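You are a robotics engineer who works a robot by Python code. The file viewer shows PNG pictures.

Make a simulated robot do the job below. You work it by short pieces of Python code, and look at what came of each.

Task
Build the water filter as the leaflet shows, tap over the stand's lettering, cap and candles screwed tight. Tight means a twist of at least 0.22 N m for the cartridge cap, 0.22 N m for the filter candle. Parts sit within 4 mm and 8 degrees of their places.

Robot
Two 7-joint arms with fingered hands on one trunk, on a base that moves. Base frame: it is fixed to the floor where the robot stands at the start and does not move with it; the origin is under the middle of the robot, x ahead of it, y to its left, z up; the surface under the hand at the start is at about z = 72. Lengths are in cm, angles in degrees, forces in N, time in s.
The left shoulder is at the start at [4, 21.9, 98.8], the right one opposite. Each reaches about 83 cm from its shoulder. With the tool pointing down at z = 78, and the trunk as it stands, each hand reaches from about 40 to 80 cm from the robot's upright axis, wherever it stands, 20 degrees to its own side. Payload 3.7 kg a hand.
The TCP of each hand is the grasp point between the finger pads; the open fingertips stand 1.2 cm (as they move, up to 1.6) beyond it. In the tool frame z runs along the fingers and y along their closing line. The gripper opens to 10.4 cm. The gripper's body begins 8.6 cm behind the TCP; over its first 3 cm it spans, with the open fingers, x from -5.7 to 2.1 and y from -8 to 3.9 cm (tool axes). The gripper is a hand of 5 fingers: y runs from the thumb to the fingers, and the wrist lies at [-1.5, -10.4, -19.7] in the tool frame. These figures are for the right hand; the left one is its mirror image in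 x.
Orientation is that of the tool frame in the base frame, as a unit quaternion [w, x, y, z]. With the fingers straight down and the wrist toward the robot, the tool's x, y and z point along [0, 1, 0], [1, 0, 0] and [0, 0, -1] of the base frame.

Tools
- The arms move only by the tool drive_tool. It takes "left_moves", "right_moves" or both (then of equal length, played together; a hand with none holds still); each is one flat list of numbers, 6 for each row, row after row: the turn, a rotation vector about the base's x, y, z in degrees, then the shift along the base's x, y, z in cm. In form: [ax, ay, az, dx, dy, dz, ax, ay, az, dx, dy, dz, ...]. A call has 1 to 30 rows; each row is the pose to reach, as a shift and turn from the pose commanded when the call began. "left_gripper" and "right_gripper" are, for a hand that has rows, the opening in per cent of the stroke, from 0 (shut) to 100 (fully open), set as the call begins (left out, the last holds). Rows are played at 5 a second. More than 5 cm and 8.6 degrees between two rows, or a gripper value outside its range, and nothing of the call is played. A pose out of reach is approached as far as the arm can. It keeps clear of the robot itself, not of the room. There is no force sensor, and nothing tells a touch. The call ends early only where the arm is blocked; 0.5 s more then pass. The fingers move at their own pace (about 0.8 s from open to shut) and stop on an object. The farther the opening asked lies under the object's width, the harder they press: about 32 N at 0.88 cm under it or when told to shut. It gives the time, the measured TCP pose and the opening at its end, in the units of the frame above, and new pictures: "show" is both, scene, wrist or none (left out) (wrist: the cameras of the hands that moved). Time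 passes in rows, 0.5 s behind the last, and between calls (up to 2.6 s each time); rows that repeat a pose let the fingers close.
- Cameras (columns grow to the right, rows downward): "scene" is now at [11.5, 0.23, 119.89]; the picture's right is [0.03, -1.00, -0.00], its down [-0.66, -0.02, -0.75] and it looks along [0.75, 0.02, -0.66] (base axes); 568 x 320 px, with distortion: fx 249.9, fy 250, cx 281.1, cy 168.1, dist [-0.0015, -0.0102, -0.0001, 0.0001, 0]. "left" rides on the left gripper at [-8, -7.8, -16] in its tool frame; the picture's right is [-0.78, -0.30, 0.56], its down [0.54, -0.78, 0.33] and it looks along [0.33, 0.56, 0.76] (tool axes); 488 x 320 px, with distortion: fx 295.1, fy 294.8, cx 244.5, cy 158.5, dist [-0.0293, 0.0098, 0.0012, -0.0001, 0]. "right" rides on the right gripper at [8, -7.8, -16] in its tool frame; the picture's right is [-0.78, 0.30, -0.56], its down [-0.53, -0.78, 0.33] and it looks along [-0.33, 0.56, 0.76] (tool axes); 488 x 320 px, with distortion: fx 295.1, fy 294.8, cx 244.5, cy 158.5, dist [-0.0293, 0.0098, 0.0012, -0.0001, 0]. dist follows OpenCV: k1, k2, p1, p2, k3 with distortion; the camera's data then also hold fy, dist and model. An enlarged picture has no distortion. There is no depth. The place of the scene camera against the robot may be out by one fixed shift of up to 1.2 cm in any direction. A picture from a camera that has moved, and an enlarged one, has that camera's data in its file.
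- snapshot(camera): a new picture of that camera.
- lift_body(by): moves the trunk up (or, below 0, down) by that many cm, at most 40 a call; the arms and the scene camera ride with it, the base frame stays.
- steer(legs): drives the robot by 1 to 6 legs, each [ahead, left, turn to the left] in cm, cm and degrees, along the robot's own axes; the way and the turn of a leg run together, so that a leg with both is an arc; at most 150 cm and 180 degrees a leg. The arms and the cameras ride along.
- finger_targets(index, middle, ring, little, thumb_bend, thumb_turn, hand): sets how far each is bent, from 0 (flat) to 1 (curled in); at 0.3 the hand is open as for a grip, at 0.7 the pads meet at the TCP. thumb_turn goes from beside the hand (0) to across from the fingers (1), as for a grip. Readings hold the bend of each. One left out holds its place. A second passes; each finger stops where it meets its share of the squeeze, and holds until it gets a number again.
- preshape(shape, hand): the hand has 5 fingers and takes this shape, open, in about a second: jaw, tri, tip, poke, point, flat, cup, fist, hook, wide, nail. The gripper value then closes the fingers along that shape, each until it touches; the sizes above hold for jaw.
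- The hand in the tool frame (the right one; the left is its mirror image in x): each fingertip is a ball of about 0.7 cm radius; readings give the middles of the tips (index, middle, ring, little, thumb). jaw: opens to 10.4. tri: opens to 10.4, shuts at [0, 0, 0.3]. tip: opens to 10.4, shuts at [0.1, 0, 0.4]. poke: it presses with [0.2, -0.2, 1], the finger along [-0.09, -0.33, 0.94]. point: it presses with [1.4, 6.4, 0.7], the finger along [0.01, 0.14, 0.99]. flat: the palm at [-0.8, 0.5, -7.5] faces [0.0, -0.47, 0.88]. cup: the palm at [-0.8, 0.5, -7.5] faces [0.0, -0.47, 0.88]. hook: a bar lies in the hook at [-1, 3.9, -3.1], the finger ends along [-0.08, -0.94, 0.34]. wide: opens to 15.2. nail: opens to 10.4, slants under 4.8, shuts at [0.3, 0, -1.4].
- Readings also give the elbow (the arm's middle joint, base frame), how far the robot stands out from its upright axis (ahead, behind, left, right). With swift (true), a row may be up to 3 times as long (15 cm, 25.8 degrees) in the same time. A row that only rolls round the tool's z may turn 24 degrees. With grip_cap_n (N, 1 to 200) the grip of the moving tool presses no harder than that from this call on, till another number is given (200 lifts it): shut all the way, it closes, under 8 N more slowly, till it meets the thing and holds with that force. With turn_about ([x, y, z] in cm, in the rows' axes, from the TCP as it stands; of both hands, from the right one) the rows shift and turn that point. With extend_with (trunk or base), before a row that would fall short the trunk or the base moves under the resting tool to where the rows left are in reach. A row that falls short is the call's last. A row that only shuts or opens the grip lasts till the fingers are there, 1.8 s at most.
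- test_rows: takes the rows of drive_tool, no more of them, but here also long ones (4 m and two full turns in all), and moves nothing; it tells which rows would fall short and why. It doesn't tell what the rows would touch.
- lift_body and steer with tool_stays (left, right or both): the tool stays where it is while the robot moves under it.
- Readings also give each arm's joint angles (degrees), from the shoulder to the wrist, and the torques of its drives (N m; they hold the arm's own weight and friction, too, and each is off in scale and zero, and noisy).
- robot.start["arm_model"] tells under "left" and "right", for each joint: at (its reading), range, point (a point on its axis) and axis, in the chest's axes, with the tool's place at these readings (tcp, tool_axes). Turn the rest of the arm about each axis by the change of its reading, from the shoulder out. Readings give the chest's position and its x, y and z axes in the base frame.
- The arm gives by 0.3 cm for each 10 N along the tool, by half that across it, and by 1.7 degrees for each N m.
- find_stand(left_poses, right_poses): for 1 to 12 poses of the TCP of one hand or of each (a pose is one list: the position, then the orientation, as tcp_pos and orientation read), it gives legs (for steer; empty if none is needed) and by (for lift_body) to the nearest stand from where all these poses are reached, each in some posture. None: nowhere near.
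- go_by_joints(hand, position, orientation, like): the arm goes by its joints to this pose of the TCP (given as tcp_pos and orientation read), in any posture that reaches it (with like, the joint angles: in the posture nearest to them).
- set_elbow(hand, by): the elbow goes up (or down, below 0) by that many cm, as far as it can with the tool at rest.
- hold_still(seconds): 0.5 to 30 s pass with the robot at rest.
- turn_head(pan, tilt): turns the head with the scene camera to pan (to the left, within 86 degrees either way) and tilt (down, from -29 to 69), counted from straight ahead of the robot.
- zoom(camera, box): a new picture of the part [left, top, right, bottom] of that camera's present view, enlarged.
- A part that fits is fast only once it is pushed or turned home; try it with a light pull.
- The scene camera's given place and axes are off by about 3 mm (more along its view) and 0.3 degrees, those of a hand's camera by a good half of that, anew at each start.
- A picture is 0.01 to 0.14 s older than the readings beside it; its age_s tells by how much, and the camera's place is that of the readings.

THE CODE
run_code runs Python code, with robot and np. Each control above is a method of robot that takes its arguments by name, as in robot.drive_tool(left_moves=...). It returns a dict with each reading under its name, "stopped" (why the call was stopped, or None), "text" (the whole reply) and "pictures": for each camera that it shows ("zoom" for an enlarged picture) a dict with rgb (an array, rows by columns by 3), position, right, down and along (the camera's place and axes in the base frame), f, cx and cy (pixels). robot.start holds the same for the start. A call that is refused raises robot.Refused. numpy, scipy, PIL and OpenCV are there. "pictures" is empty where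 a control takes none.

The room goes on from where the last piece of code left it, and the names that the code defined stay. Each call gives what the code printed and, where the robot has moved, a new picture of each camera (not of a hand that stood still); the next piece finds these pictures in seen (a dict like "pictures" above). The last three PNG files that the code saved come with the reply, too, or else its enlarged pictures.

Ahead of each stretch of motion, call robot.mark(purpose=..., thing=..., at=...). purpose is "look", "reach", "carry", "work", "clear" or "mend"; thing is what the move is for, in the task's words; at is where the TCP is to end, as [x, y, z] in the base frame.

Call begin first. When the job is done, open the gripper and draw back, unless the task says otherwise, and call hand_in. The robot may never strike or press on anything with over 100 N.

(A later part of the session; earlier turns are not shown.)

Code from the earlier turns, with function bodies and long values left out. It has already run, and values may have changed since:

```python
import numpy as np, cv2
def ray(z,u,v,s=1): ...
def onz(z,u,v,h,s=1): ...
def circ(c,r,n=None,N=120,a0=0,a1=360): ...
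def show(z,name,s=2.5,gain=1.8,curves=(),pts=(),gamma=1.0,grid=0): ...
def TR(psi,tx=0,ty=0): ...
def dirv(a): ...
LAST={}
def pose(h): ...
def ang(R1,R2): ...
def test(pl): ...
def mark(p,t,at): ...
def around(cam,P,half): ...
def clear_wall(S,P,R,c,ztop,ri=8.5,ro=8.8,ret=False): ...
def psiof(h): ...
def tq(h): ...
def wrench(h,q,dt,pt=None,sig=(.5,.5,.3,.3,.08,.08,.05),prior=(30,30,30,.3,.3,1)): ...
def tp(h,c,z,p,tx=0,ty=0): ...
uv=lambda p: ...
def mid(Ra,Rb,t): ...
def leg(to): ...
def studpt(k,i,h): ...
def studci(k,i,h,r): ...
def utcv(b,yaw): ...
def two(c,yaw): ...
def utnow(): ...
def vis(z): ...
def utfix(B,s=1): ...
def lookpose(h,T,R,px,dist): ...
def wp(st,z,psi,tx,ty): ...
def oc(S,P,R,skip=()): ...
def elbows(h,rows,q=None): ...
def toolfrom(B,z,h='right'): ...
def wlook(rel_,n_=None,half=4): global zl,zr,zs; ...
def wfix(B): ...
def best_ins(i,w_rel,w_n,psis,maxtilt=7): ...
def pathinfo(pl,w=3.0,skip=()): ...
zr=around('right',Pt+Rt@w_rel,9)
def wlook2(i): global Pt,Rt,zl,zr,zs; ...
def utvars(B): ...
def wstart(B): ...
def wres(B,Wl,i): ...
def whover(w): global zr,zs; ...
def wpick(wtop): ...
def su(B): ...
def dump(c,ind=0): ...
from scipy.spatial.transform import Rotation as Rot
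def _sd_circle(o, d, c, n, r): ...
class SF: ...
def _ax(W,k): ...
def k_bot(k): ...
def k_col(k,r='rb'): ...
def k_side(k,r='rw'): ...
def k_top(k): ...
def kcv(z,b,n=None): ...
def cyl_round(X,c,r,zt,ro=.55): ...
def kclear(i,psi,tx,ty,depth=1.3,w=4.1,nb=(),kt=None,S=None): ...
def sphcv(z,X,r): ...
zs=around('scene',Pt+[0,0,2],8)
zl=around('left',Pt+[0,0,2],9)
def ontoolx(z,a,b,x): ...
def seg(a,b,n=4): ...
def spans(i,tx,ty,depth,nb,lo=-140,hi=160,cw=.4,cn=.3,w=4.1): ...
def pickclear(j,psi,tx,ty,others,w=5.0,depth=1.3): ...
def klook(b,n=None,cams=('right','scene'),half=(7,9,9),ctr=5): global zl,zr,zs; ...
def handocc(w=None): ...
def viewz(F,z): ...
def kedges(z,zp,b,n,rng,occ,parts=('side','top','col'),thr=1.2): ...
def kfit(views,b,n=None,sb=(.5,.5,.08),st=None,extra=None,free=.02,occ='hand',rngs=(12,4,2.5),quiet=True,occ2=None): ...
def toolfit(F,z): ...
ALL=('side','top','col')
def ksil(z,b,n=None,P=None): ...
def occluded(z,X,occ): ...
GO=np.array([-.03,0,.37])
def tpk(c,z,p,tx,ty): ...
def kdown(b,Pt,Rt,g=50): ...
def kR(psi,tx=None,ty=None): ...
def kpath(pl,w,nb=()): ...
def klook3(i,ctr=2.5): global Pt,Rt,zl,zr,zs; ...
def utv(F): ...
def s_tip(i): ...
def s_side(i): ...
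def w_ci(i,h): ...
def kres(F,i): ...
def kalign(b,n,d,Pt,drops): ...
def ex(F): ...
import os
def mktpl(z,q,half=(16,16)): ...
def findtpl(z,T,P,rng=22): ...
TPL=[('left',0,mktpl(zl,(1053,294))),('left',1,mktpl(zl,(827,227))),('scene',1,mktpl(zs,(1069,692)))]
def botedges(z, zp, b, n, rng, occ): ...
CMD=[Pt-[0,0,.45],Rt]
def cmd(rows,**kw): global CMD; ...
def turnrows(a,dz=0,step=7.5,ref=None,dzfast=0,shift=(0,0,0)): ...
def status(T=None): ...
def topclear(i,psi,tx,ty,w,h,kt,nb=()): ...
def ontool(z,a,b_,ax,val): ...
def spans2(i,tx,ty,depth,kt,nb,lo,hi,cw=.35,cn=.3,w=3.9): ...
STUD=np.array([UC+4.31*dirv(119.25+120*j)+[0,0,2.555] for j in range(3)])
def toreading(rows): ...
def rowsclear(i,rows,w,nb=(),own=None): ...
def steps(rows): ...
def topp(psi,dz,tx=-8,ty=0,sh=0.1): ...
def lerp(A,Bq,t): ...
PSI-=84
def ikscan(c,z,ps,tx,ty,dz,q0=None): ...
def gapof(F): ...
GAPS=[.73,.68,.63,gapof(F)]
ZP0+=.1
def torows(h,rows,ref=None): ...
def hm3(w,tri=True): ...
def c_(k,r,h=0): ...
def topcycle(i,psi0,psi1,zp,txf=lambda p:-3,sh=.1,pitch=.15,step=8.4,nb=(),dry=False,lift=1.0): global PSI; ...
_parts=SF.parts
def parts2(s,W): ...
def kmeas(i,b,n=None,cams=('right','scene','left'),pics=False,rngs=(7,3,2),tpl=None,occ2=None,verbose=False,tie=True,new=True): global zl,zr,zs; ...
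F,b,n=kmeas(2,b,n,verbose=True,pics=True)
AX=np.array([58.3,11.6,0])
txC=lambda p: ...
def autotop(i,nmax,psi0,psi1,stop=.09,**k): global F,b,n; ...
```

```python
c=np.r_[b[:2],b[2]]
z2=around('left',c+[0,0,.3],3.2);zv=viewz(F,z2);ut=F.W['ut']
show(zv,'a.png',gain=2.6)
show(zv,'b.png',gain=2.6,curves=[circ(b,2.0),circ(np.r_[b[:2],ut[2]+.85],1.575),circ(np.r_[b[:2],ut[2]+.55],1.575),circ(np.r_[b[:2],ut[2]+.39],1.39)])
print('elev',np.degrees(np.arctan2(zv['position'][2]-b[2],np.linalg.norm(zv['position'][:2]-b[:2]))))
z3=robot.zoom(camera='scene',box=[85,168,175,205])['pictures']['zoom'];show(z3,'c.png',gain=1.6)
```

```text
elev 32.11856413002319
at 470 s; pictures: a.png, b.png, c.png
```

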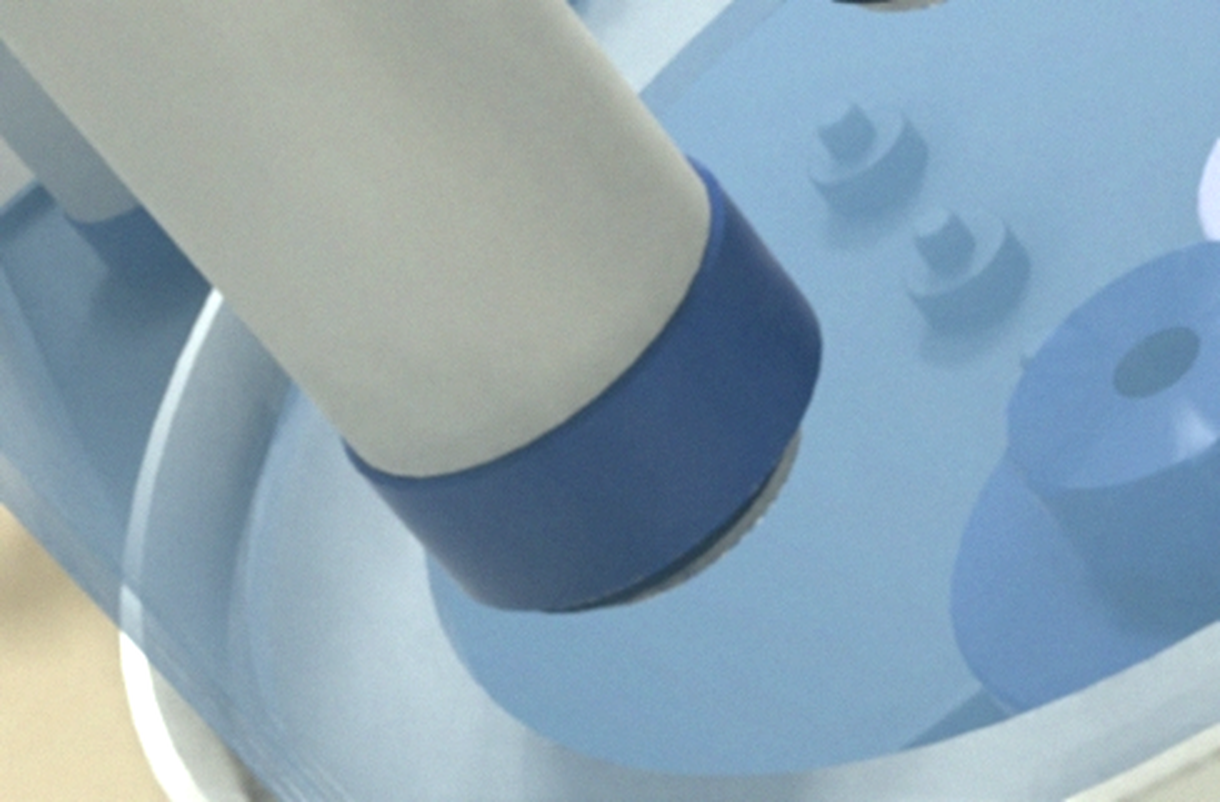

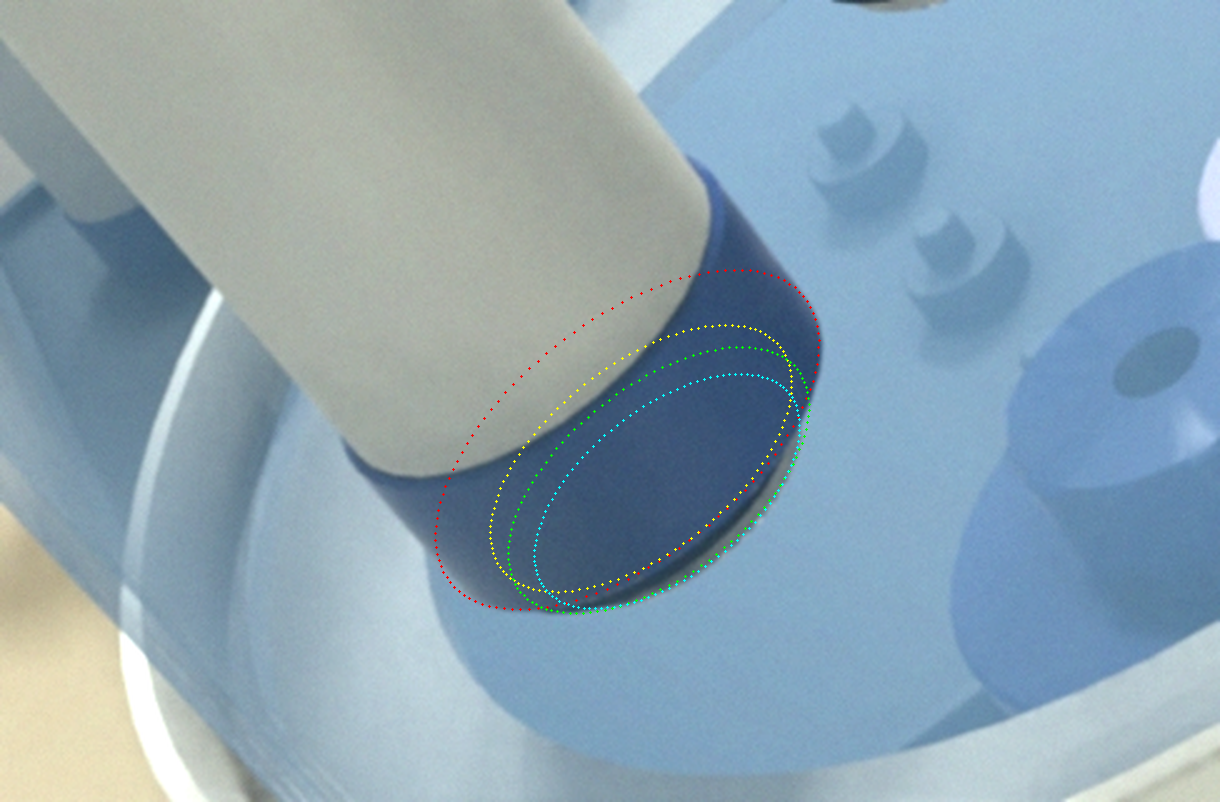

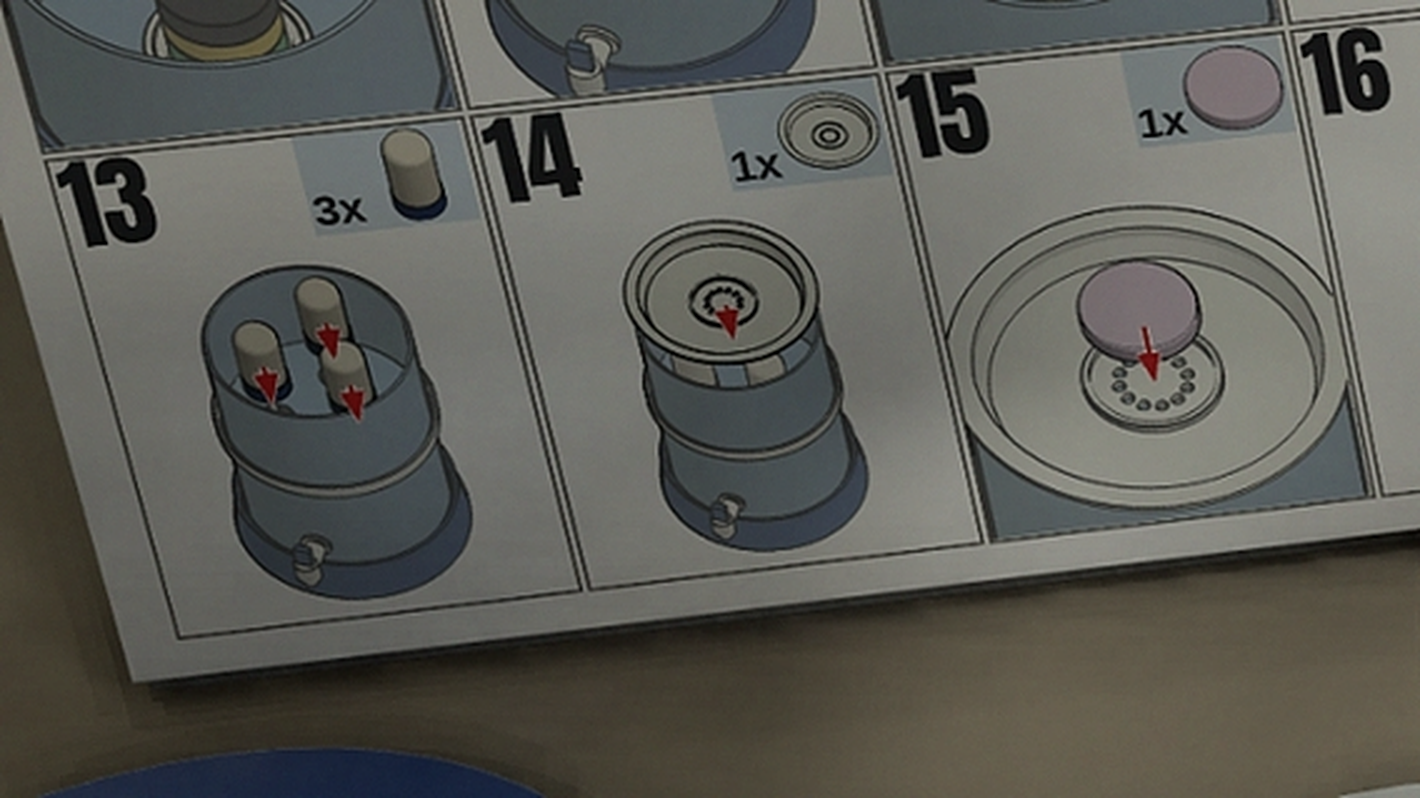

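```python
KT=98.4;UC=np.array([54.1,11.55,88.95]);STUD=np.array([UC+4.31*dirv(118.6+120*j)+[0,0,2.555] for j in range(3)])
AX=np.array([58.41,11.42,0])
def sidep(psi,z,tx=-3,ty=16):
    R=TR(psi,tx,ty);return np.array([AX[0],AX[1],z])-R@np.array([-.04,.08,.37]),R
def to_side(psi,ztip,tx=-3,ty=16):
    C0=tuple(CMD);E0=(C0[0]+[0,0,1.05],C0[1]);E1=sidep(psi,ztip+2.7,tx,ty);n_=max(4,int(np.ceil(ang(E0[1],E1[1])/7.8))+1)
    w=np.ones(n_);w[0]=w[-1]=.55;s=np.cumsum(w)/w.sum()
    return [(C0[0]+[0,0,.6],C0[1])]+[lerp(E0,E1,t) for t in s]+[sidep(psi,ztip+d,tx,ty) for d in(1.8,.8,.2,0)]
rows=to_side(-70,KT-1.35)
print(steps(rows),rowsclear(2,rows,4.2),rowsclear(2,rows,4.2,own=KT),test({'right':toreading(rows)})[:22])
print(rowsclear(2,[sidep(p,KT-1.6) for p in range(-70,-125,-5)],3.2))
```

```text
(np.float64(1.0), np.float64(6.7)) [0.8, 1.2, 1.6, 1.8, 1.6, 1.4, 1.2, 1.1, 1.0, 0.7, 0.6, 0.6] [0.7, 1.0, 1.0, 1.0, 1.0, 1.0, 1.0, 1.0, 0.4, 0.2, 0.2, 0.2] every row is in reach

[1.0, 1.2, 1.5, 1.7, 2.0, 2.1, 1.8, 1.5, 1.2, 1.0, 0.7]
at 470 s; pictures: scene
```

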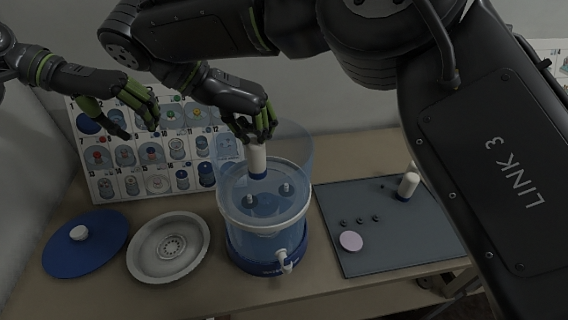

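```python
mark('reach','filter candle',rows[-1][0])
r=cmd(rows,right_gripper=41);PSI=-70;TF=np.array(tq('right'));status()
mark('work','filter candle',CMD[0])
C0=tuple(CMD)
r=cmd([C0,C0,(C0[0]-[0,0,.3],C0[1]),(C0[0]-[0,0,.6],C0[1])],right_gripper=15,grip_cap_n=26);T1=np.array(tq('right'));status()
print('wrench',np.round(wrench('right',LAST['right_joint angles'],T1-TF,pt=(0,0,.37))[0],2))
F,b,n=kmeas(2,b,n,pics=True);os.remove('c.png')
```

```text
psi -70.0 pos [58.27 11.33 97.22] w 4.22 tips [[0.83, 2.97, 0.43], [-0.89, 2.78, 0.44], [-0.02, -3.0, 0.32]] 
 q [124.8, 10.0, -111.2, 103.9, 85.5, -93.6, 147.9] tq [13.6, 1.69, 5.25, -2.53, -0.45, -0.5, -0.08]
 psi -69.8 pos [58.27 11.29 97.07] w 2.69 tips [[0.97, 2.04, 0.4], [-1.0, 2.08, 0.4], [-0.04, -2.27, 0.3]] 
 q [124.5, 10.1, -111.3, 104.1, 85.0, -93.4, 148.2] tq [9.23, 1.46, 2.3, -1.72, -0.04, -0.05, -0.1]
wrench [  3.54  -1.78 -10.78  -0.05  -0.16   0.  ]
gap 0.279 off [-0. -0.] lean [-0.2  0.2] | tank [54.12 11.5  88.92] yaw 118.7 tips 3 | axis [58.42 11.4 ]
at 475 s; pictures: scene, right, a.png, b.png
```

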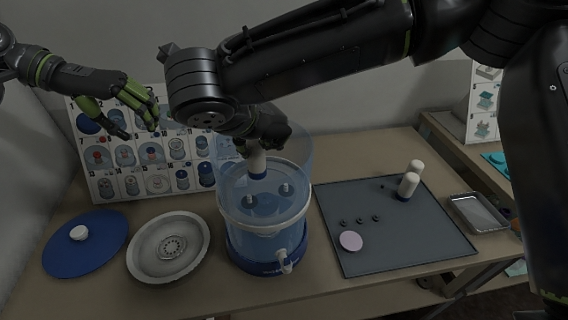

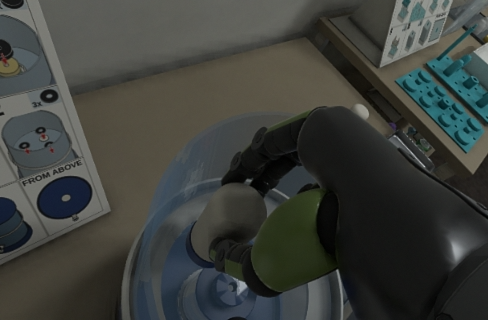

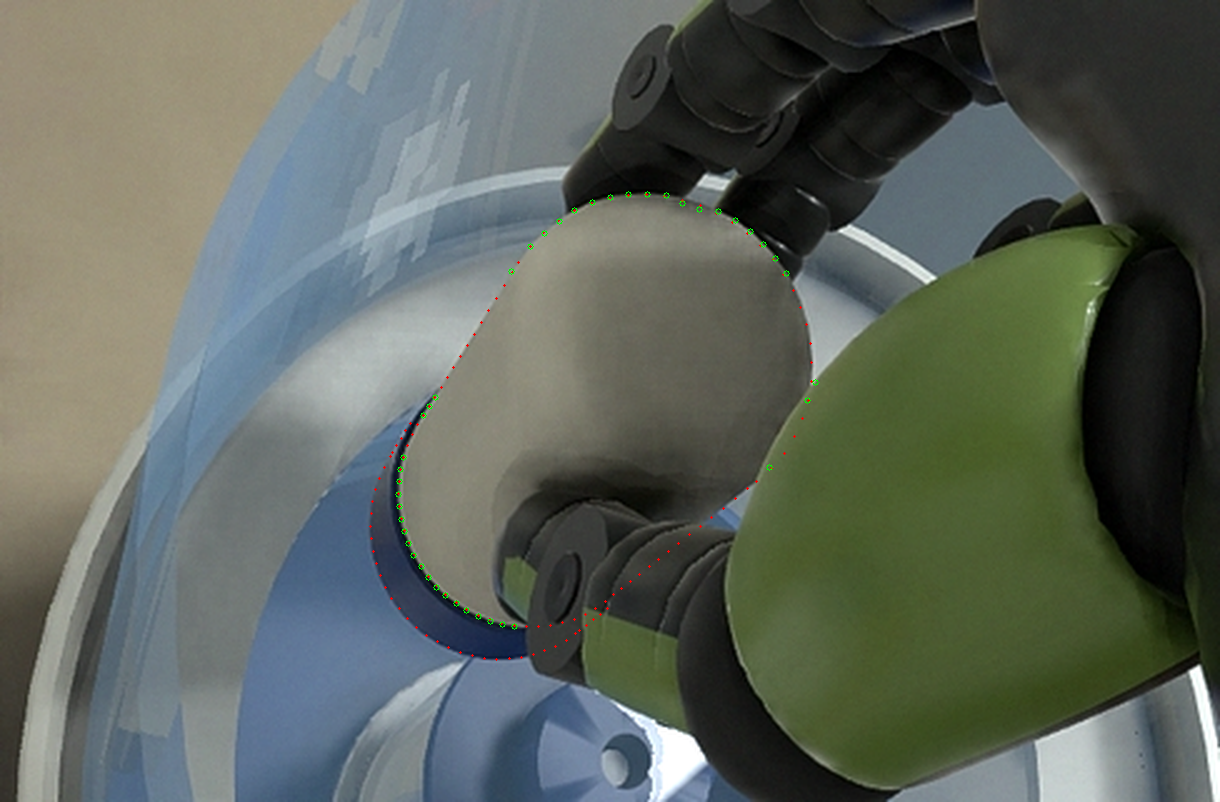

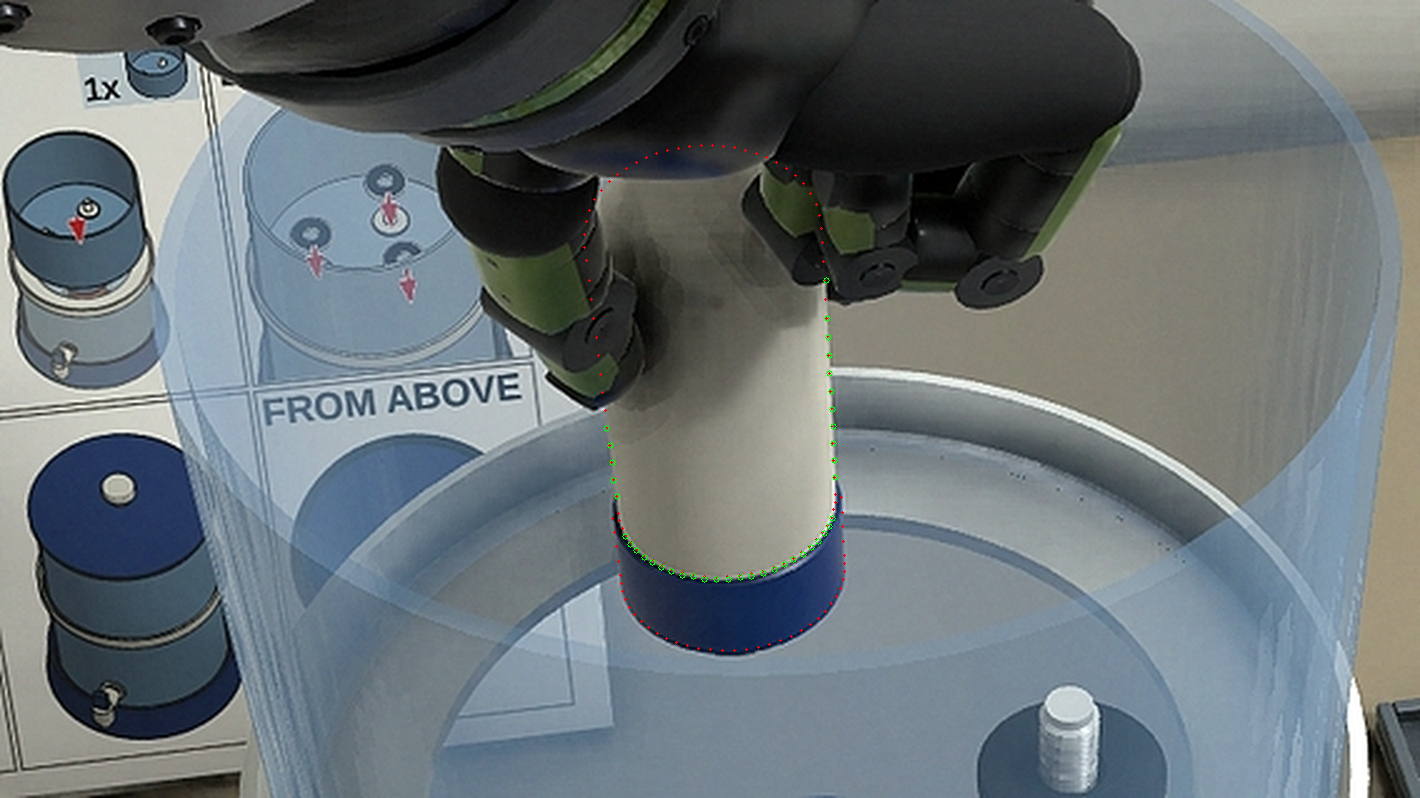

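```python
def twist(i,a,shift=(0,0,0),dz=0,step=4,pics=True):
    global PSI,F,b,n
    r=cmd(turnrows(-a,dz,step,shift=shift));PSI-=a;status();AX[:2]+=np.array(shift)[:2]
    print(' psi lag %.2f'%(psiof('right')-PSI),'wrench',np.round(wrench('right',LAST['right_joint angles'],np.array(tq('right'))-TF,pt=(0,0,.37))[0],2))
    F,b,n=kmeas(i,b,n,pics=pics)
twist(2,22);os.remove('c.png')
```

```text
psi -91.5 pos [58.41 11.25 97.12] w 2.63 tips [[0.89, 2.02, 0.46], [-0.89, 2.23, 0.4], [-0.41, -2.22, 0.22]] 
 q [122.8, 2.2, -112.2, 91.4, 95.2, -103.0, 161.0] tq [9.4, 1.11, 2.61, -1.49, 0.74, -0.18, 0.02]
 psi lag 0.45 wrench [  0.09  -1.21 -10.21  -0.06   0.07  -0.46]
gap 0.286 off [-0. -0.] lean [-0.2  0.4] | tank [54.06 11.49 88.9 ] yaw 117.7 tips 3 | axis [58.37 11.31]
at 477 s; pictures: scene, right, a.png, b.png
```

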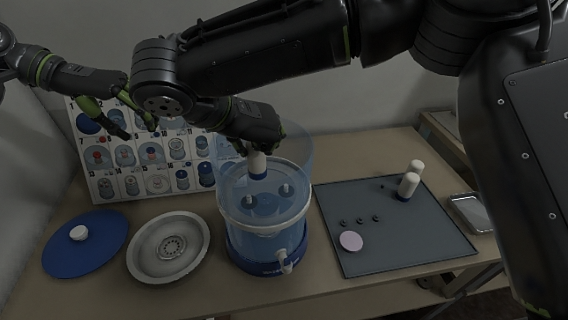

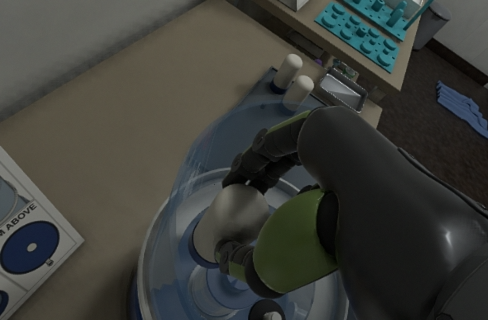

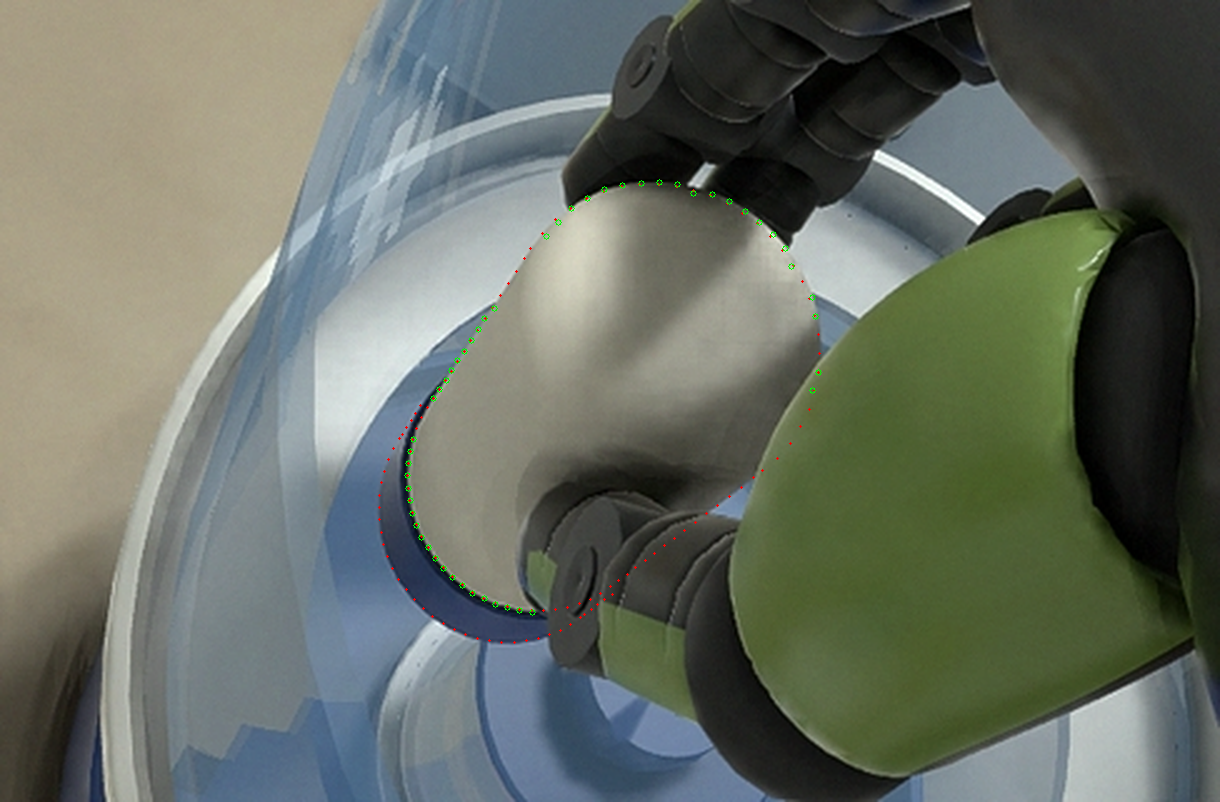

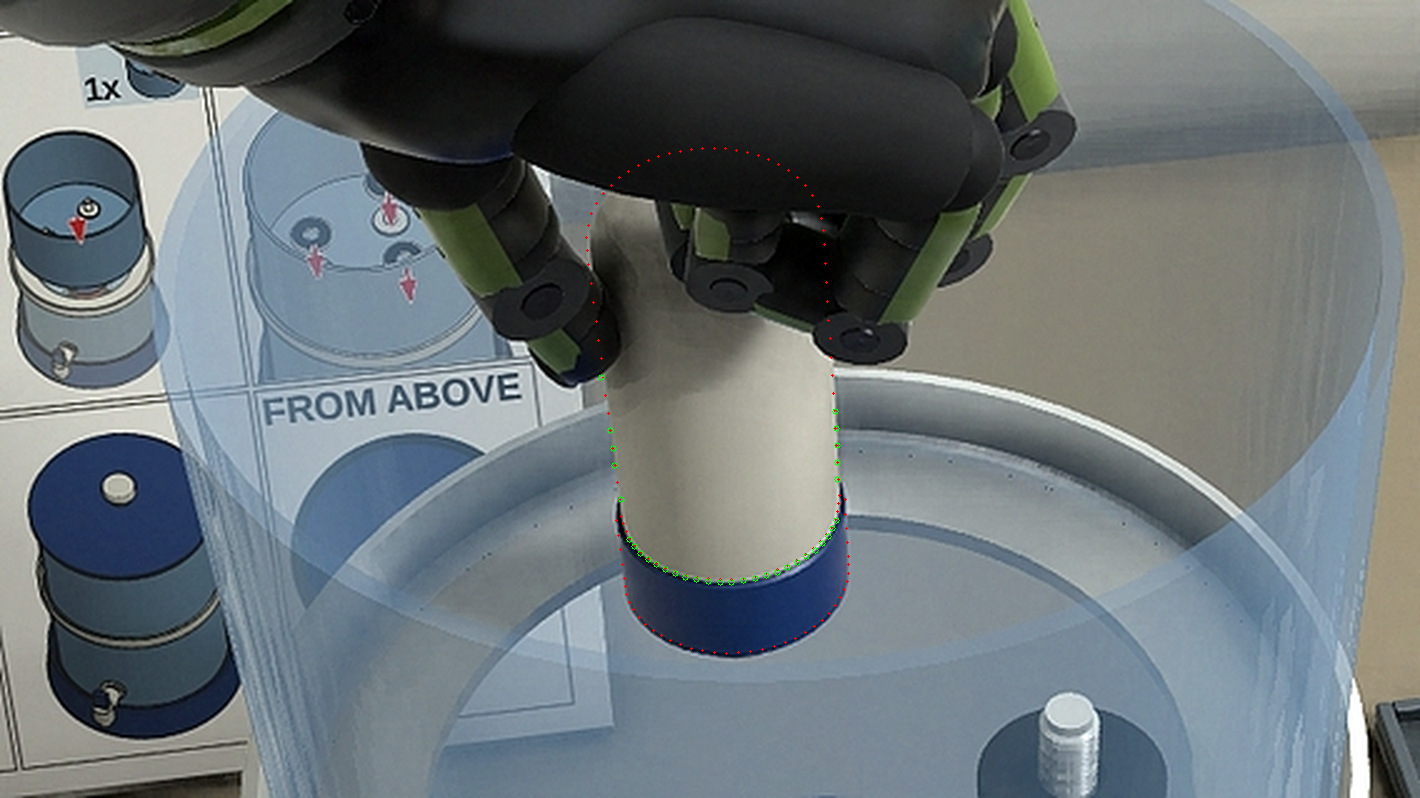

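```python
twist(2,20,shift=(0,.35,0),dz=-.35);os.remove('c.png')
```

```text
psi -111.0 pos [58.37 11.52 97.01] w 2.64 tips [[0.89, 2.06, 0.35], [-0.75, 2.34, 0.36], [-0.28, -2.17, 0.21]] 
 q [118.8, -3.8, -112.0, 77.5, 102.4, -112.5, 171.5] tq [7.23, -0.22, 3.28, -1.63, 1.04, 1.58, 0.05]
 psi lag 1.01 wrench [  2.98   2.68 -15.78   0.06   0.17  -0.74]
gap 0.212 off [-0. -0.] lean [0.1 0.1] | tank [53.97 12.01 88.94] yaw 112.2 tips 3 | axis [58.24 11.42]
at 479 s; pictures: scene, right, a.png, b.png
```

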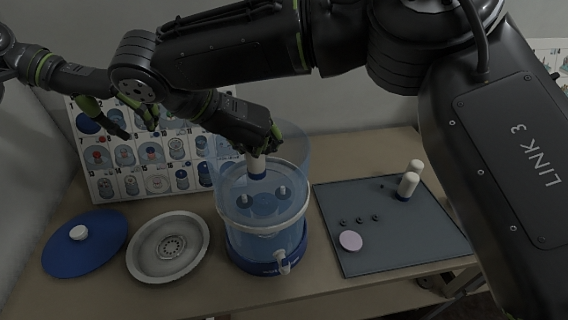

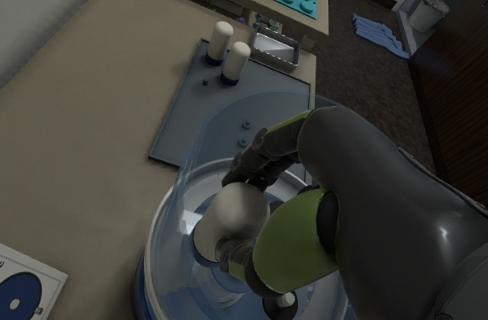

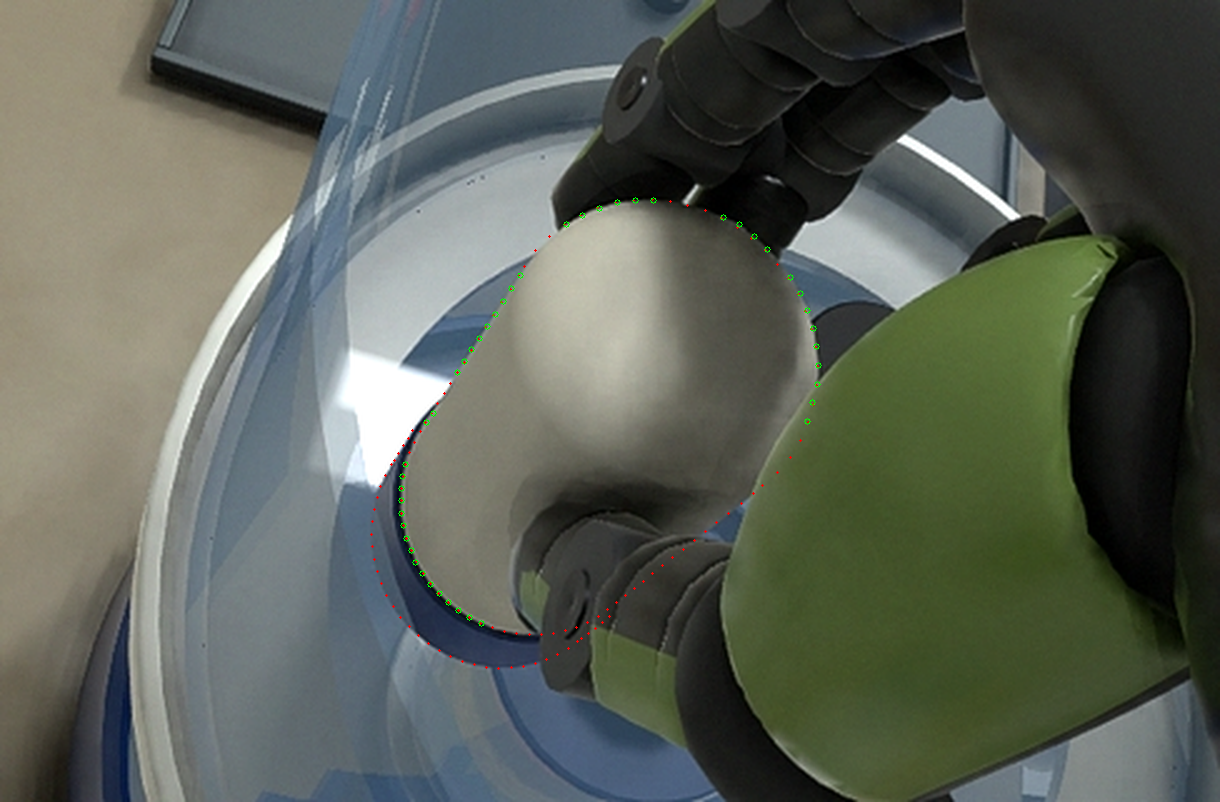

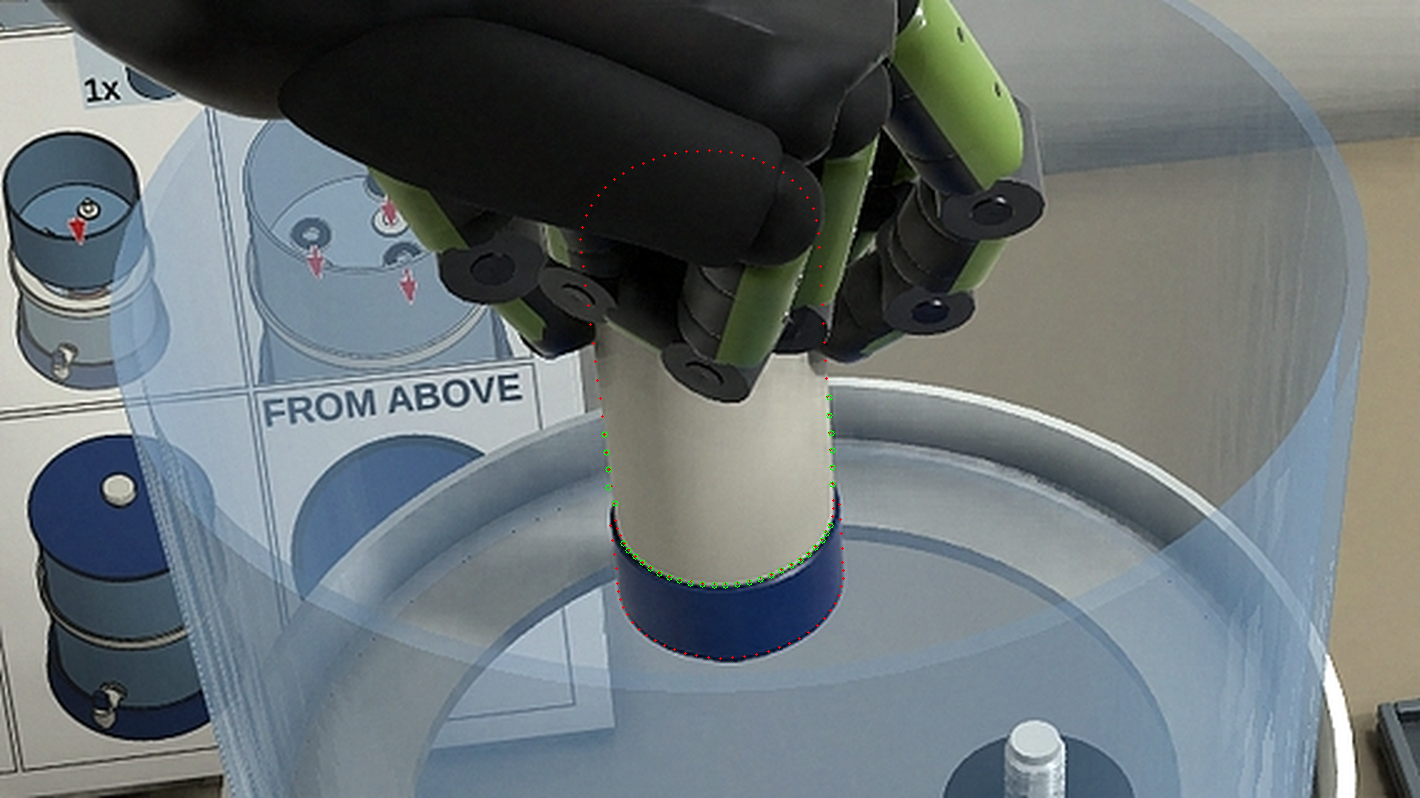

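```python
T2=np.array(tq('right'));q2=LAST['right_joint angles'];R2_=pose('right')[1];psi2=psiof('right')
mark('clear','filter candle',CMD[0]+[0,0,6])
C0=tuple(CMD)
r=cmd([(C0[0]+[0,0,.45],C0[1]),(C0[0]+[0,0,.75],C0[1])],right_gripper=42);status()
w,sd=wrench('right',q2,T2-np.array(tq('right')),pt=(0,0,.37));print('wrench',np.round(w,2),'+-',np.round(sd,2))
print('spring-back',np.degrees(Rot.from_matrix(pose('right')[1]@R2_.T).as_rotvec()))
UC=np.array([53.97,12.0,88.95]);STUD=np.array([UC+4.31*dirv(112.2+120*j)+[0,0,2.555] for j in range(3)])
F,b,n=kmeas(2,b,n,pics=True);os.remove('a.png');os.remove('b.png')
za=around('scene',np.array([50,11.6,80.]),19);show(za,'a.png',gain=2,curves=[circ([53.8,11.57,76.9],9.5)])
```

```text
psi -111.7 pos [58.48 11.83 96.99] w 4.65 tips [[0.93, 2.99, 0.32], [-0.88, 3.2, 0.39], [-0.17, -2.94, 0.18]] 
 q [116.5, -3.4, -109.2, 76.9, 100.4, -115.3, 172.5] tq [14.41, 1.98, 4.28, -2.86, -0.33, -0.6, 0.02]
wrench [  2.67   3.84 -15.36  -0.06   0.06  -0.53] +- [1.14 1.   0.78 0.2  0.21 0.17]
spring-back [-0.03  0.56 -0.73]
gap 0.219 off [ 0.01 -0.  ] lean [-0.   0.1] | tank [54.02 12.   88.9 ] yaw 112.4 tips 3 | axis [58.3  11.43]
at 480 s; pictures: scene, right, c.png, a.png
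```

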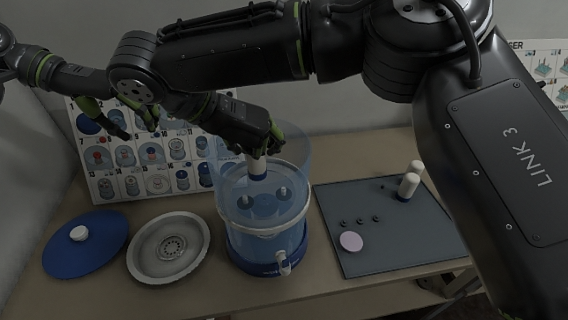

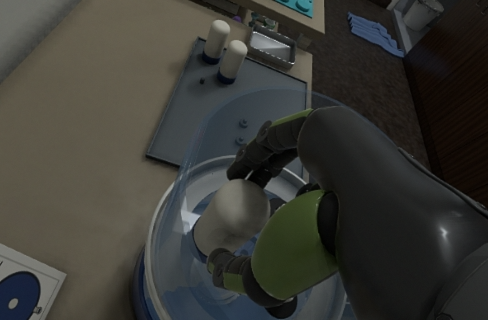

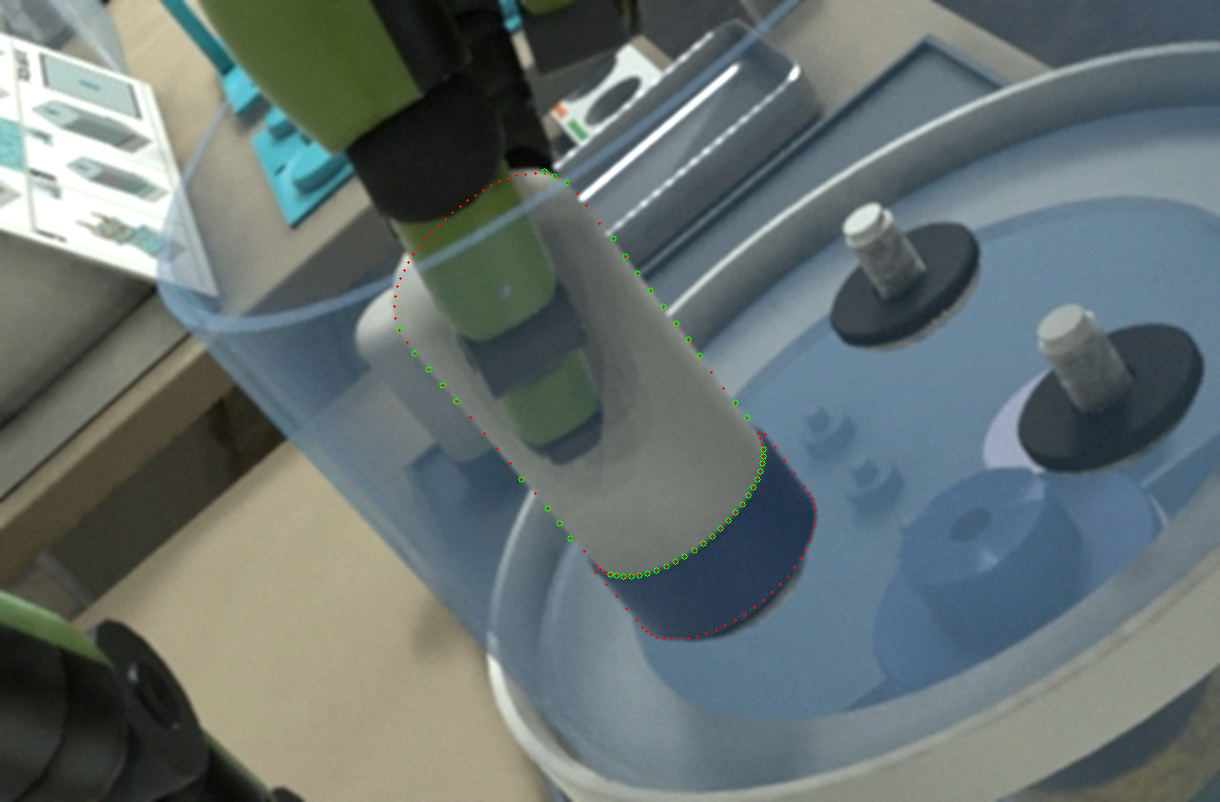

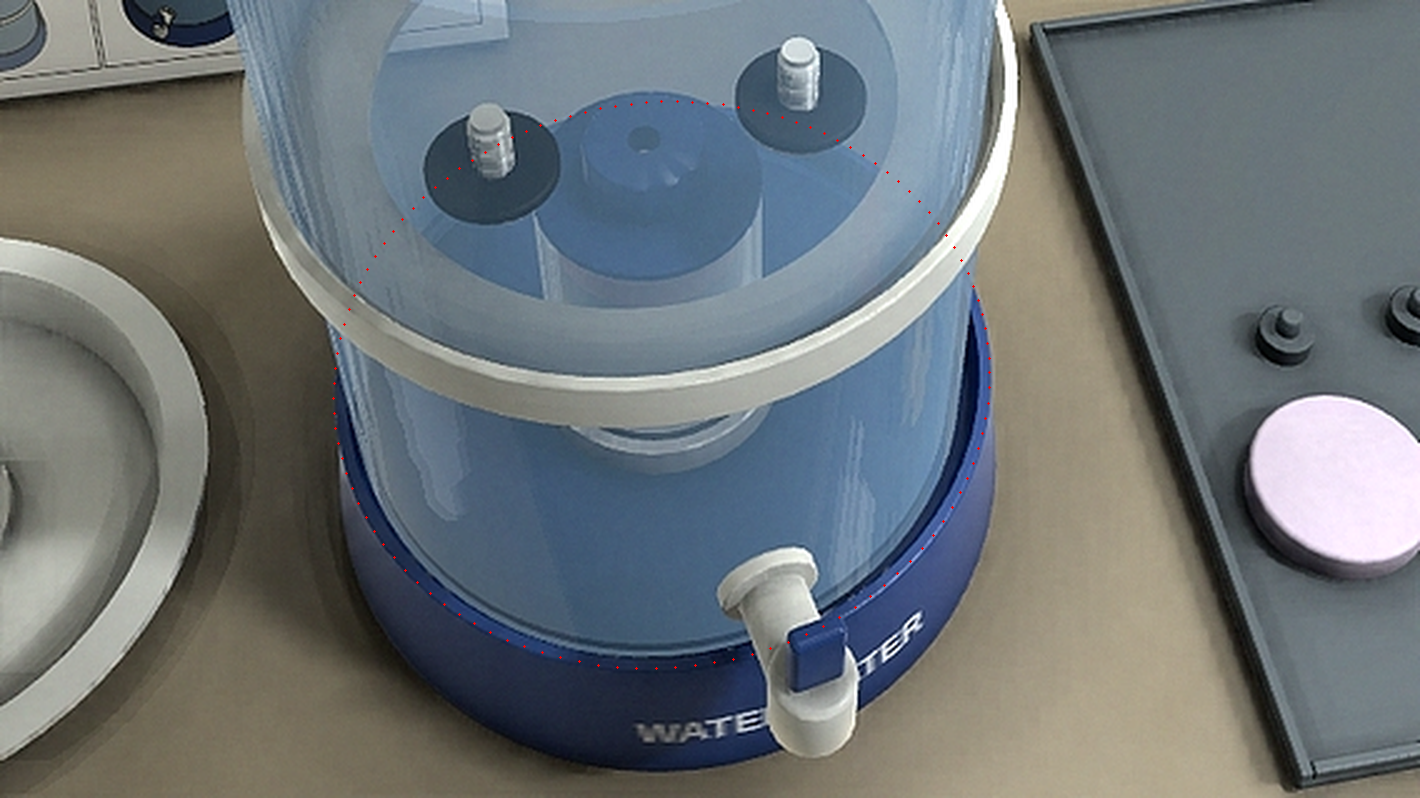

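```python
def oncyl(z,a,b_,c,rf):
    o,d=ray(z,a,b_,2.5);ts=np.linspace(20,90,7001);X=o+ts[:,None]*d;e=np.linalg.norm(X[:,:2]-c[:2],axis=1)-rf(X[:,2]);j=np.argmax(e<0);p=X[j]
    return np.round(p,2),round(float(np.degrees(np.arctan2(p[1]-c[1],p[0]-c[0]))%360),1)
G=SF();G.var('st',[53.8,11.57,76.95],np.array([.3,.3,.05]));G.var('sro',9.5,.03);G.var('rg',[54.1,11.6,88.87],np.array([.4,.4,.05]));G.var('ro',9.45,.02);G.var('ri',6.58,.02);G.var('hb',-.3,.03)
G.var('cap',[54.03,11.6,85.07],np.array([.4,.4,.05]));G.var('cr',3.0,.1);utv(G);G.V['utyaw'][:]=112.4;G.V['ut'][:]=[54,12,88.95];G.S['ut'][:2]=.4
G.add(za,'ci',[(337,400),(352,490),(400,570),(480,632),(580,664),(680,668),(880,594),(950,520),(985,430),(985,330)],c_('st','sro'),name='stand')
G.add(za,'ci',[(370,110),(385,180),(440,255),(520,297),(620,310),(740,289),(840,225),(888,150),(897,85)],c_('rg','ri'),name='ri')
G.add(za,'ci',[(290,280),(370,358),(480,411),(600,428),(740,411),(870,352),(965,268)],c_('rg','ro','hb'),name='rlow')
G.add(za,'pt',[(487,117)],s_tip(0));G.add(za,'pt',[(798,50)],s_tip(1))
G.add(za,'ci',[(545,225),(590,268),(650,280),(720,260),(760,200),(745,135),(590,103),(645,91),(700,101)],c_('cap','cr'),name='cap')
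W=G.solve(quiet=('sro','ro','ri','hb','sr','sh'));zv=viewz(G,za);stc=W['st']
cone=lambda z:np.interp(z,[72.1,76.95],[10.05,9.5])
for nm,a,b_ in(('W',638,735),('R end',921,627)): print(nm,oncyl(zv,a,b_,stc,cone))
lt=W['cap']
print('flange',oncyl(zv,768,583,lt,lambda z:8.95+0*z))
for nm,a,b_,h in(('handle top',817,640,(83.5,84,84.5)),('spout',812,722,(78.5,79,79.5))):
    for z_ in h:
        p=np.ravel(onz(zv,a,b_,z_,2.5));print(nm,z_,np.round(p,2),round(float(np.degrees(np.arctan2(p[1]-lt[1],p[0]-lt[0]))%360),1))
zb=around('left',np.array([43,11.6,81.]),8);show(zb,'b.png',gain=2)
```

```text
cost 21.5 n 39
  st [53.77 11.55 76.94] +- [0.13 0.12 0.05]
  rg [53.92 11.87 88.87] +- [0.12 0.11 0.05]
  cap [53.89 11.69 85.07] +- [0.13 0.12 0.05]
  cr [3.07] +- [0.02]
  ut [53.96 11.99 88.95] +- [0.14 0.12 0.11]
  utyaw [112.37] +- [0.32]
  worst [(1.7, 'scene', 'cap'), (1.0, 'scene', 'stand'), (1.0, 'scene', 'rlow'), (0.8, 'scene', 'ri'), (0.1, 'scene', 'pt')]
W (array([44.96, 15.9 , 73.97]), 153.7)
R end (array([44.74,  7.54, 73.62]), 203.9)
flange (array([44.95, 12.13, 79.4 ]), 177.2)
handle top 83.5 [41.33 12.51 83.5 ] 176.3
handle top 84 [41.12 12.62 84.  ] 175.9
handle top 84.5 [40.9  12.73 84.5 ] 175.4
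spout 78.5 [41.63 12.41 78.5 ] 176.7
spout 79 [41.43 12.5  79.  ] 176.3
spout 79.5 [41.24 12.6  79.5 ] 175.9
at 480 s; pictures: b.png
```

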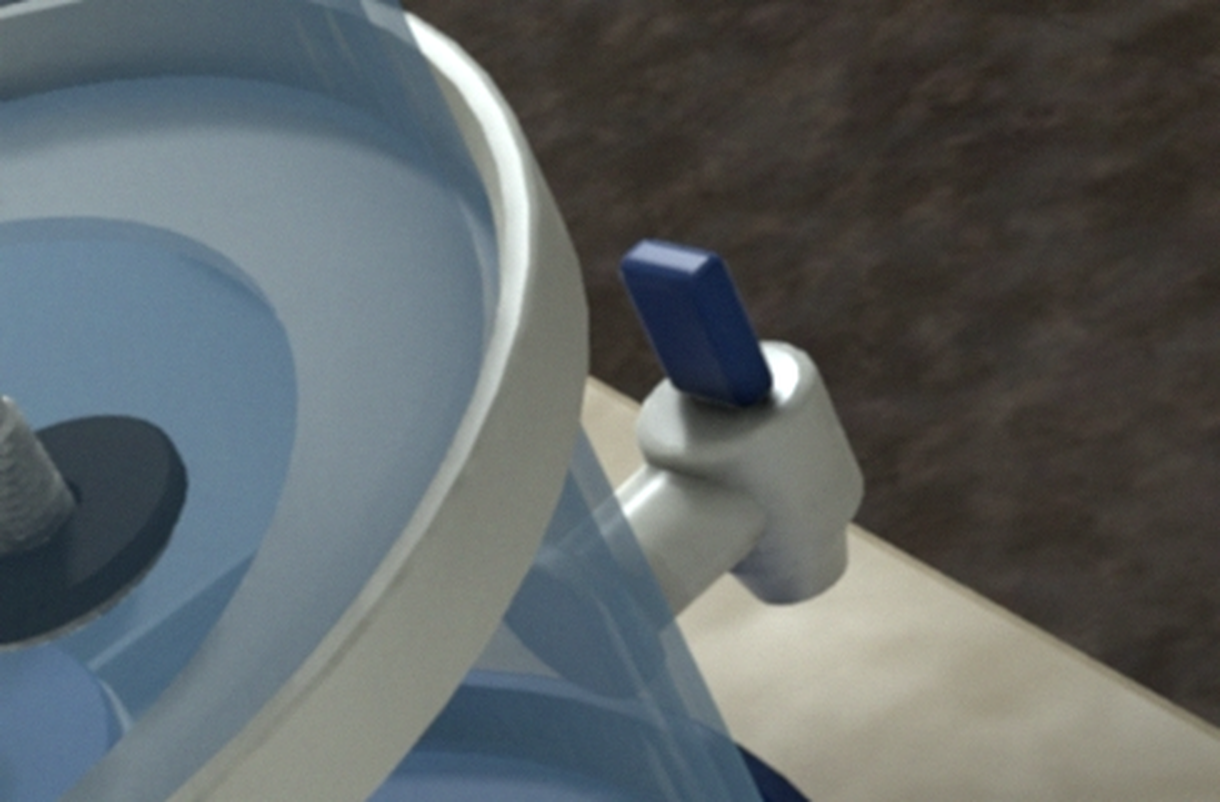

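```python
UC=np.array([54.0,11.99,88.95]);UY=112.35;STUD=np.array([UC+4.31*dirv(UY+120*j)+[0,0,2.555] for j in range(3)]);KT=98.35;ZR=101.0
print(STUD)
for i,nb,lo,hi in((0,(1,2),-60,90),(1,(0,2),60,200)):
    for kt in(98.85,98.35):
        print(i,kt,[(tx,ty,spans2(i,tx,ty,1.35,kt,nb,lo,hi,cw=.4,w=4.15)) for tx,ty in((-3,16),(0,16),(0,12),(3,12),(3,8))])
def topscan(i,tx,nb,g):
    S=hm3(1.05);o=[]
    for p in range(-130,200,10):
        R=TR(p,tx,0);o_=R@(GO+[0,.1,0]);P=np.array([STUD[i][0]-o_[0],STUD[i][1]-o_[1],ZP0+g+.33]);X=P+S[:,:3]@R.T
        o.append((p,round(float(min([clear_wall(S,P,R,UC,ZR)]+[(cyl_round(X,STUD[j],1.9,KT)-S[:,3]).min() for j in nb])),1)))
    return o
print(topscan(0,-8,(1,2),.28));print(topscan(1,-8,(0,2),.28))
print([(p,round(pickclear(1,p,-2,16,(2,)),1)) for p in range(-60,60,10)])
```

```text
[[52.36 15.98 91.51]
 [51.37  8.58 91.51]
 [58.27 11.42 91.51]]
0 98.85 [(-3, 16, (56, -10, 46)), (0, 16, (60, -16, 44)), (0, 12, (56, -14, 42)), (3, 12, (60, -20, 40)), (3, 8, (54, -18, 36))]
0 98.35 [(-3, 16, (54, -8, 46)), (0, 16, (56, -12, 44)), (0, 12, (54, -12, 42)), (3, 12, (50, -10, 40)), (3, 8, (48, -12, 36))]
1 98.85 [(-3, 16, (56, 110, 166)), (0, 16, (60, 104, 164)), (0, 12, (56, 106, 162)), (3, 12, (60, 100, 160)), (3, 8, (54, 102, 156))]
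1 98.35 [(-3, 16, (54, 112, 166)), (0, 16, (56, 108, 164)), (0, 12, (54, 108, 162)), (3, 12, (50, 110, 160)), (3, 8, (48, 108, 156))]
[(-130, 1.4), (-120, 1.1), (-110, 0.9), (-100, 0.7), (-90, 0.6), (-80, 0.5), (-70, 0.5), (-60, 0.5), (-50, 0.6), (-40, 0.7), (-30, 0.8), (-20, 1.0), (-10, 1.2), (0, 1.5), (10, 1.9), (20, 2.1), (30, 1.8), (40, 1.6), (50, 1.4), (60, 1.2), (70, 1.1), (80, 1.0), (90, 0.8), (100, 0.6), (110, 0.5), (120, 0.4), (130, 0.4), (140, 0.4), (150, 0.5), (160, 0.6), (170, 0.8), (180, 1.0), (190, 1.3)]
[(-130, 0.5), (-120, 0.4), (-110, 0.4), (-100, 0.4), (-90, 0.5), (-80, 0.6), (-70, 0.8), (-60, 1.0), (-50, 1.3), (-40, 1.4), (-30, 1.5), (-20, 1.6), (-10, 1.4), (0, 1.1), (10, 0.9), (20, 0.7), (30, 0.6), (40, 0.5), (50, 0.5), (60, 0.5), (70, 0.6), (80, 0.7), (90, 0.8), (100, 1.0), (110, 1.2), (120, 1.5), (130, 1.9), (140, 2.1), (150, 1.8), (160, 1.6), (170, 1.4), (180, 1.2), (190, 1.1)]
[(-60, np.float64(-0.7)), (-50, np.float64(-1.1)), (-40, np.float64(-1.1)), (-30, np.float64(-0.7)), (-20, np.float64(-0.1)), (-10, np.float64(0.7)), (0, np.float64(0.7)), (10, np.float64(0.6)), (20, np.float64(0.8)), (30, np.float64(0.9)), (40, np.float64(0.9)), (50, np.float64(1.1))]
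at 480 s; pictures: none, as the robot has not moved
```

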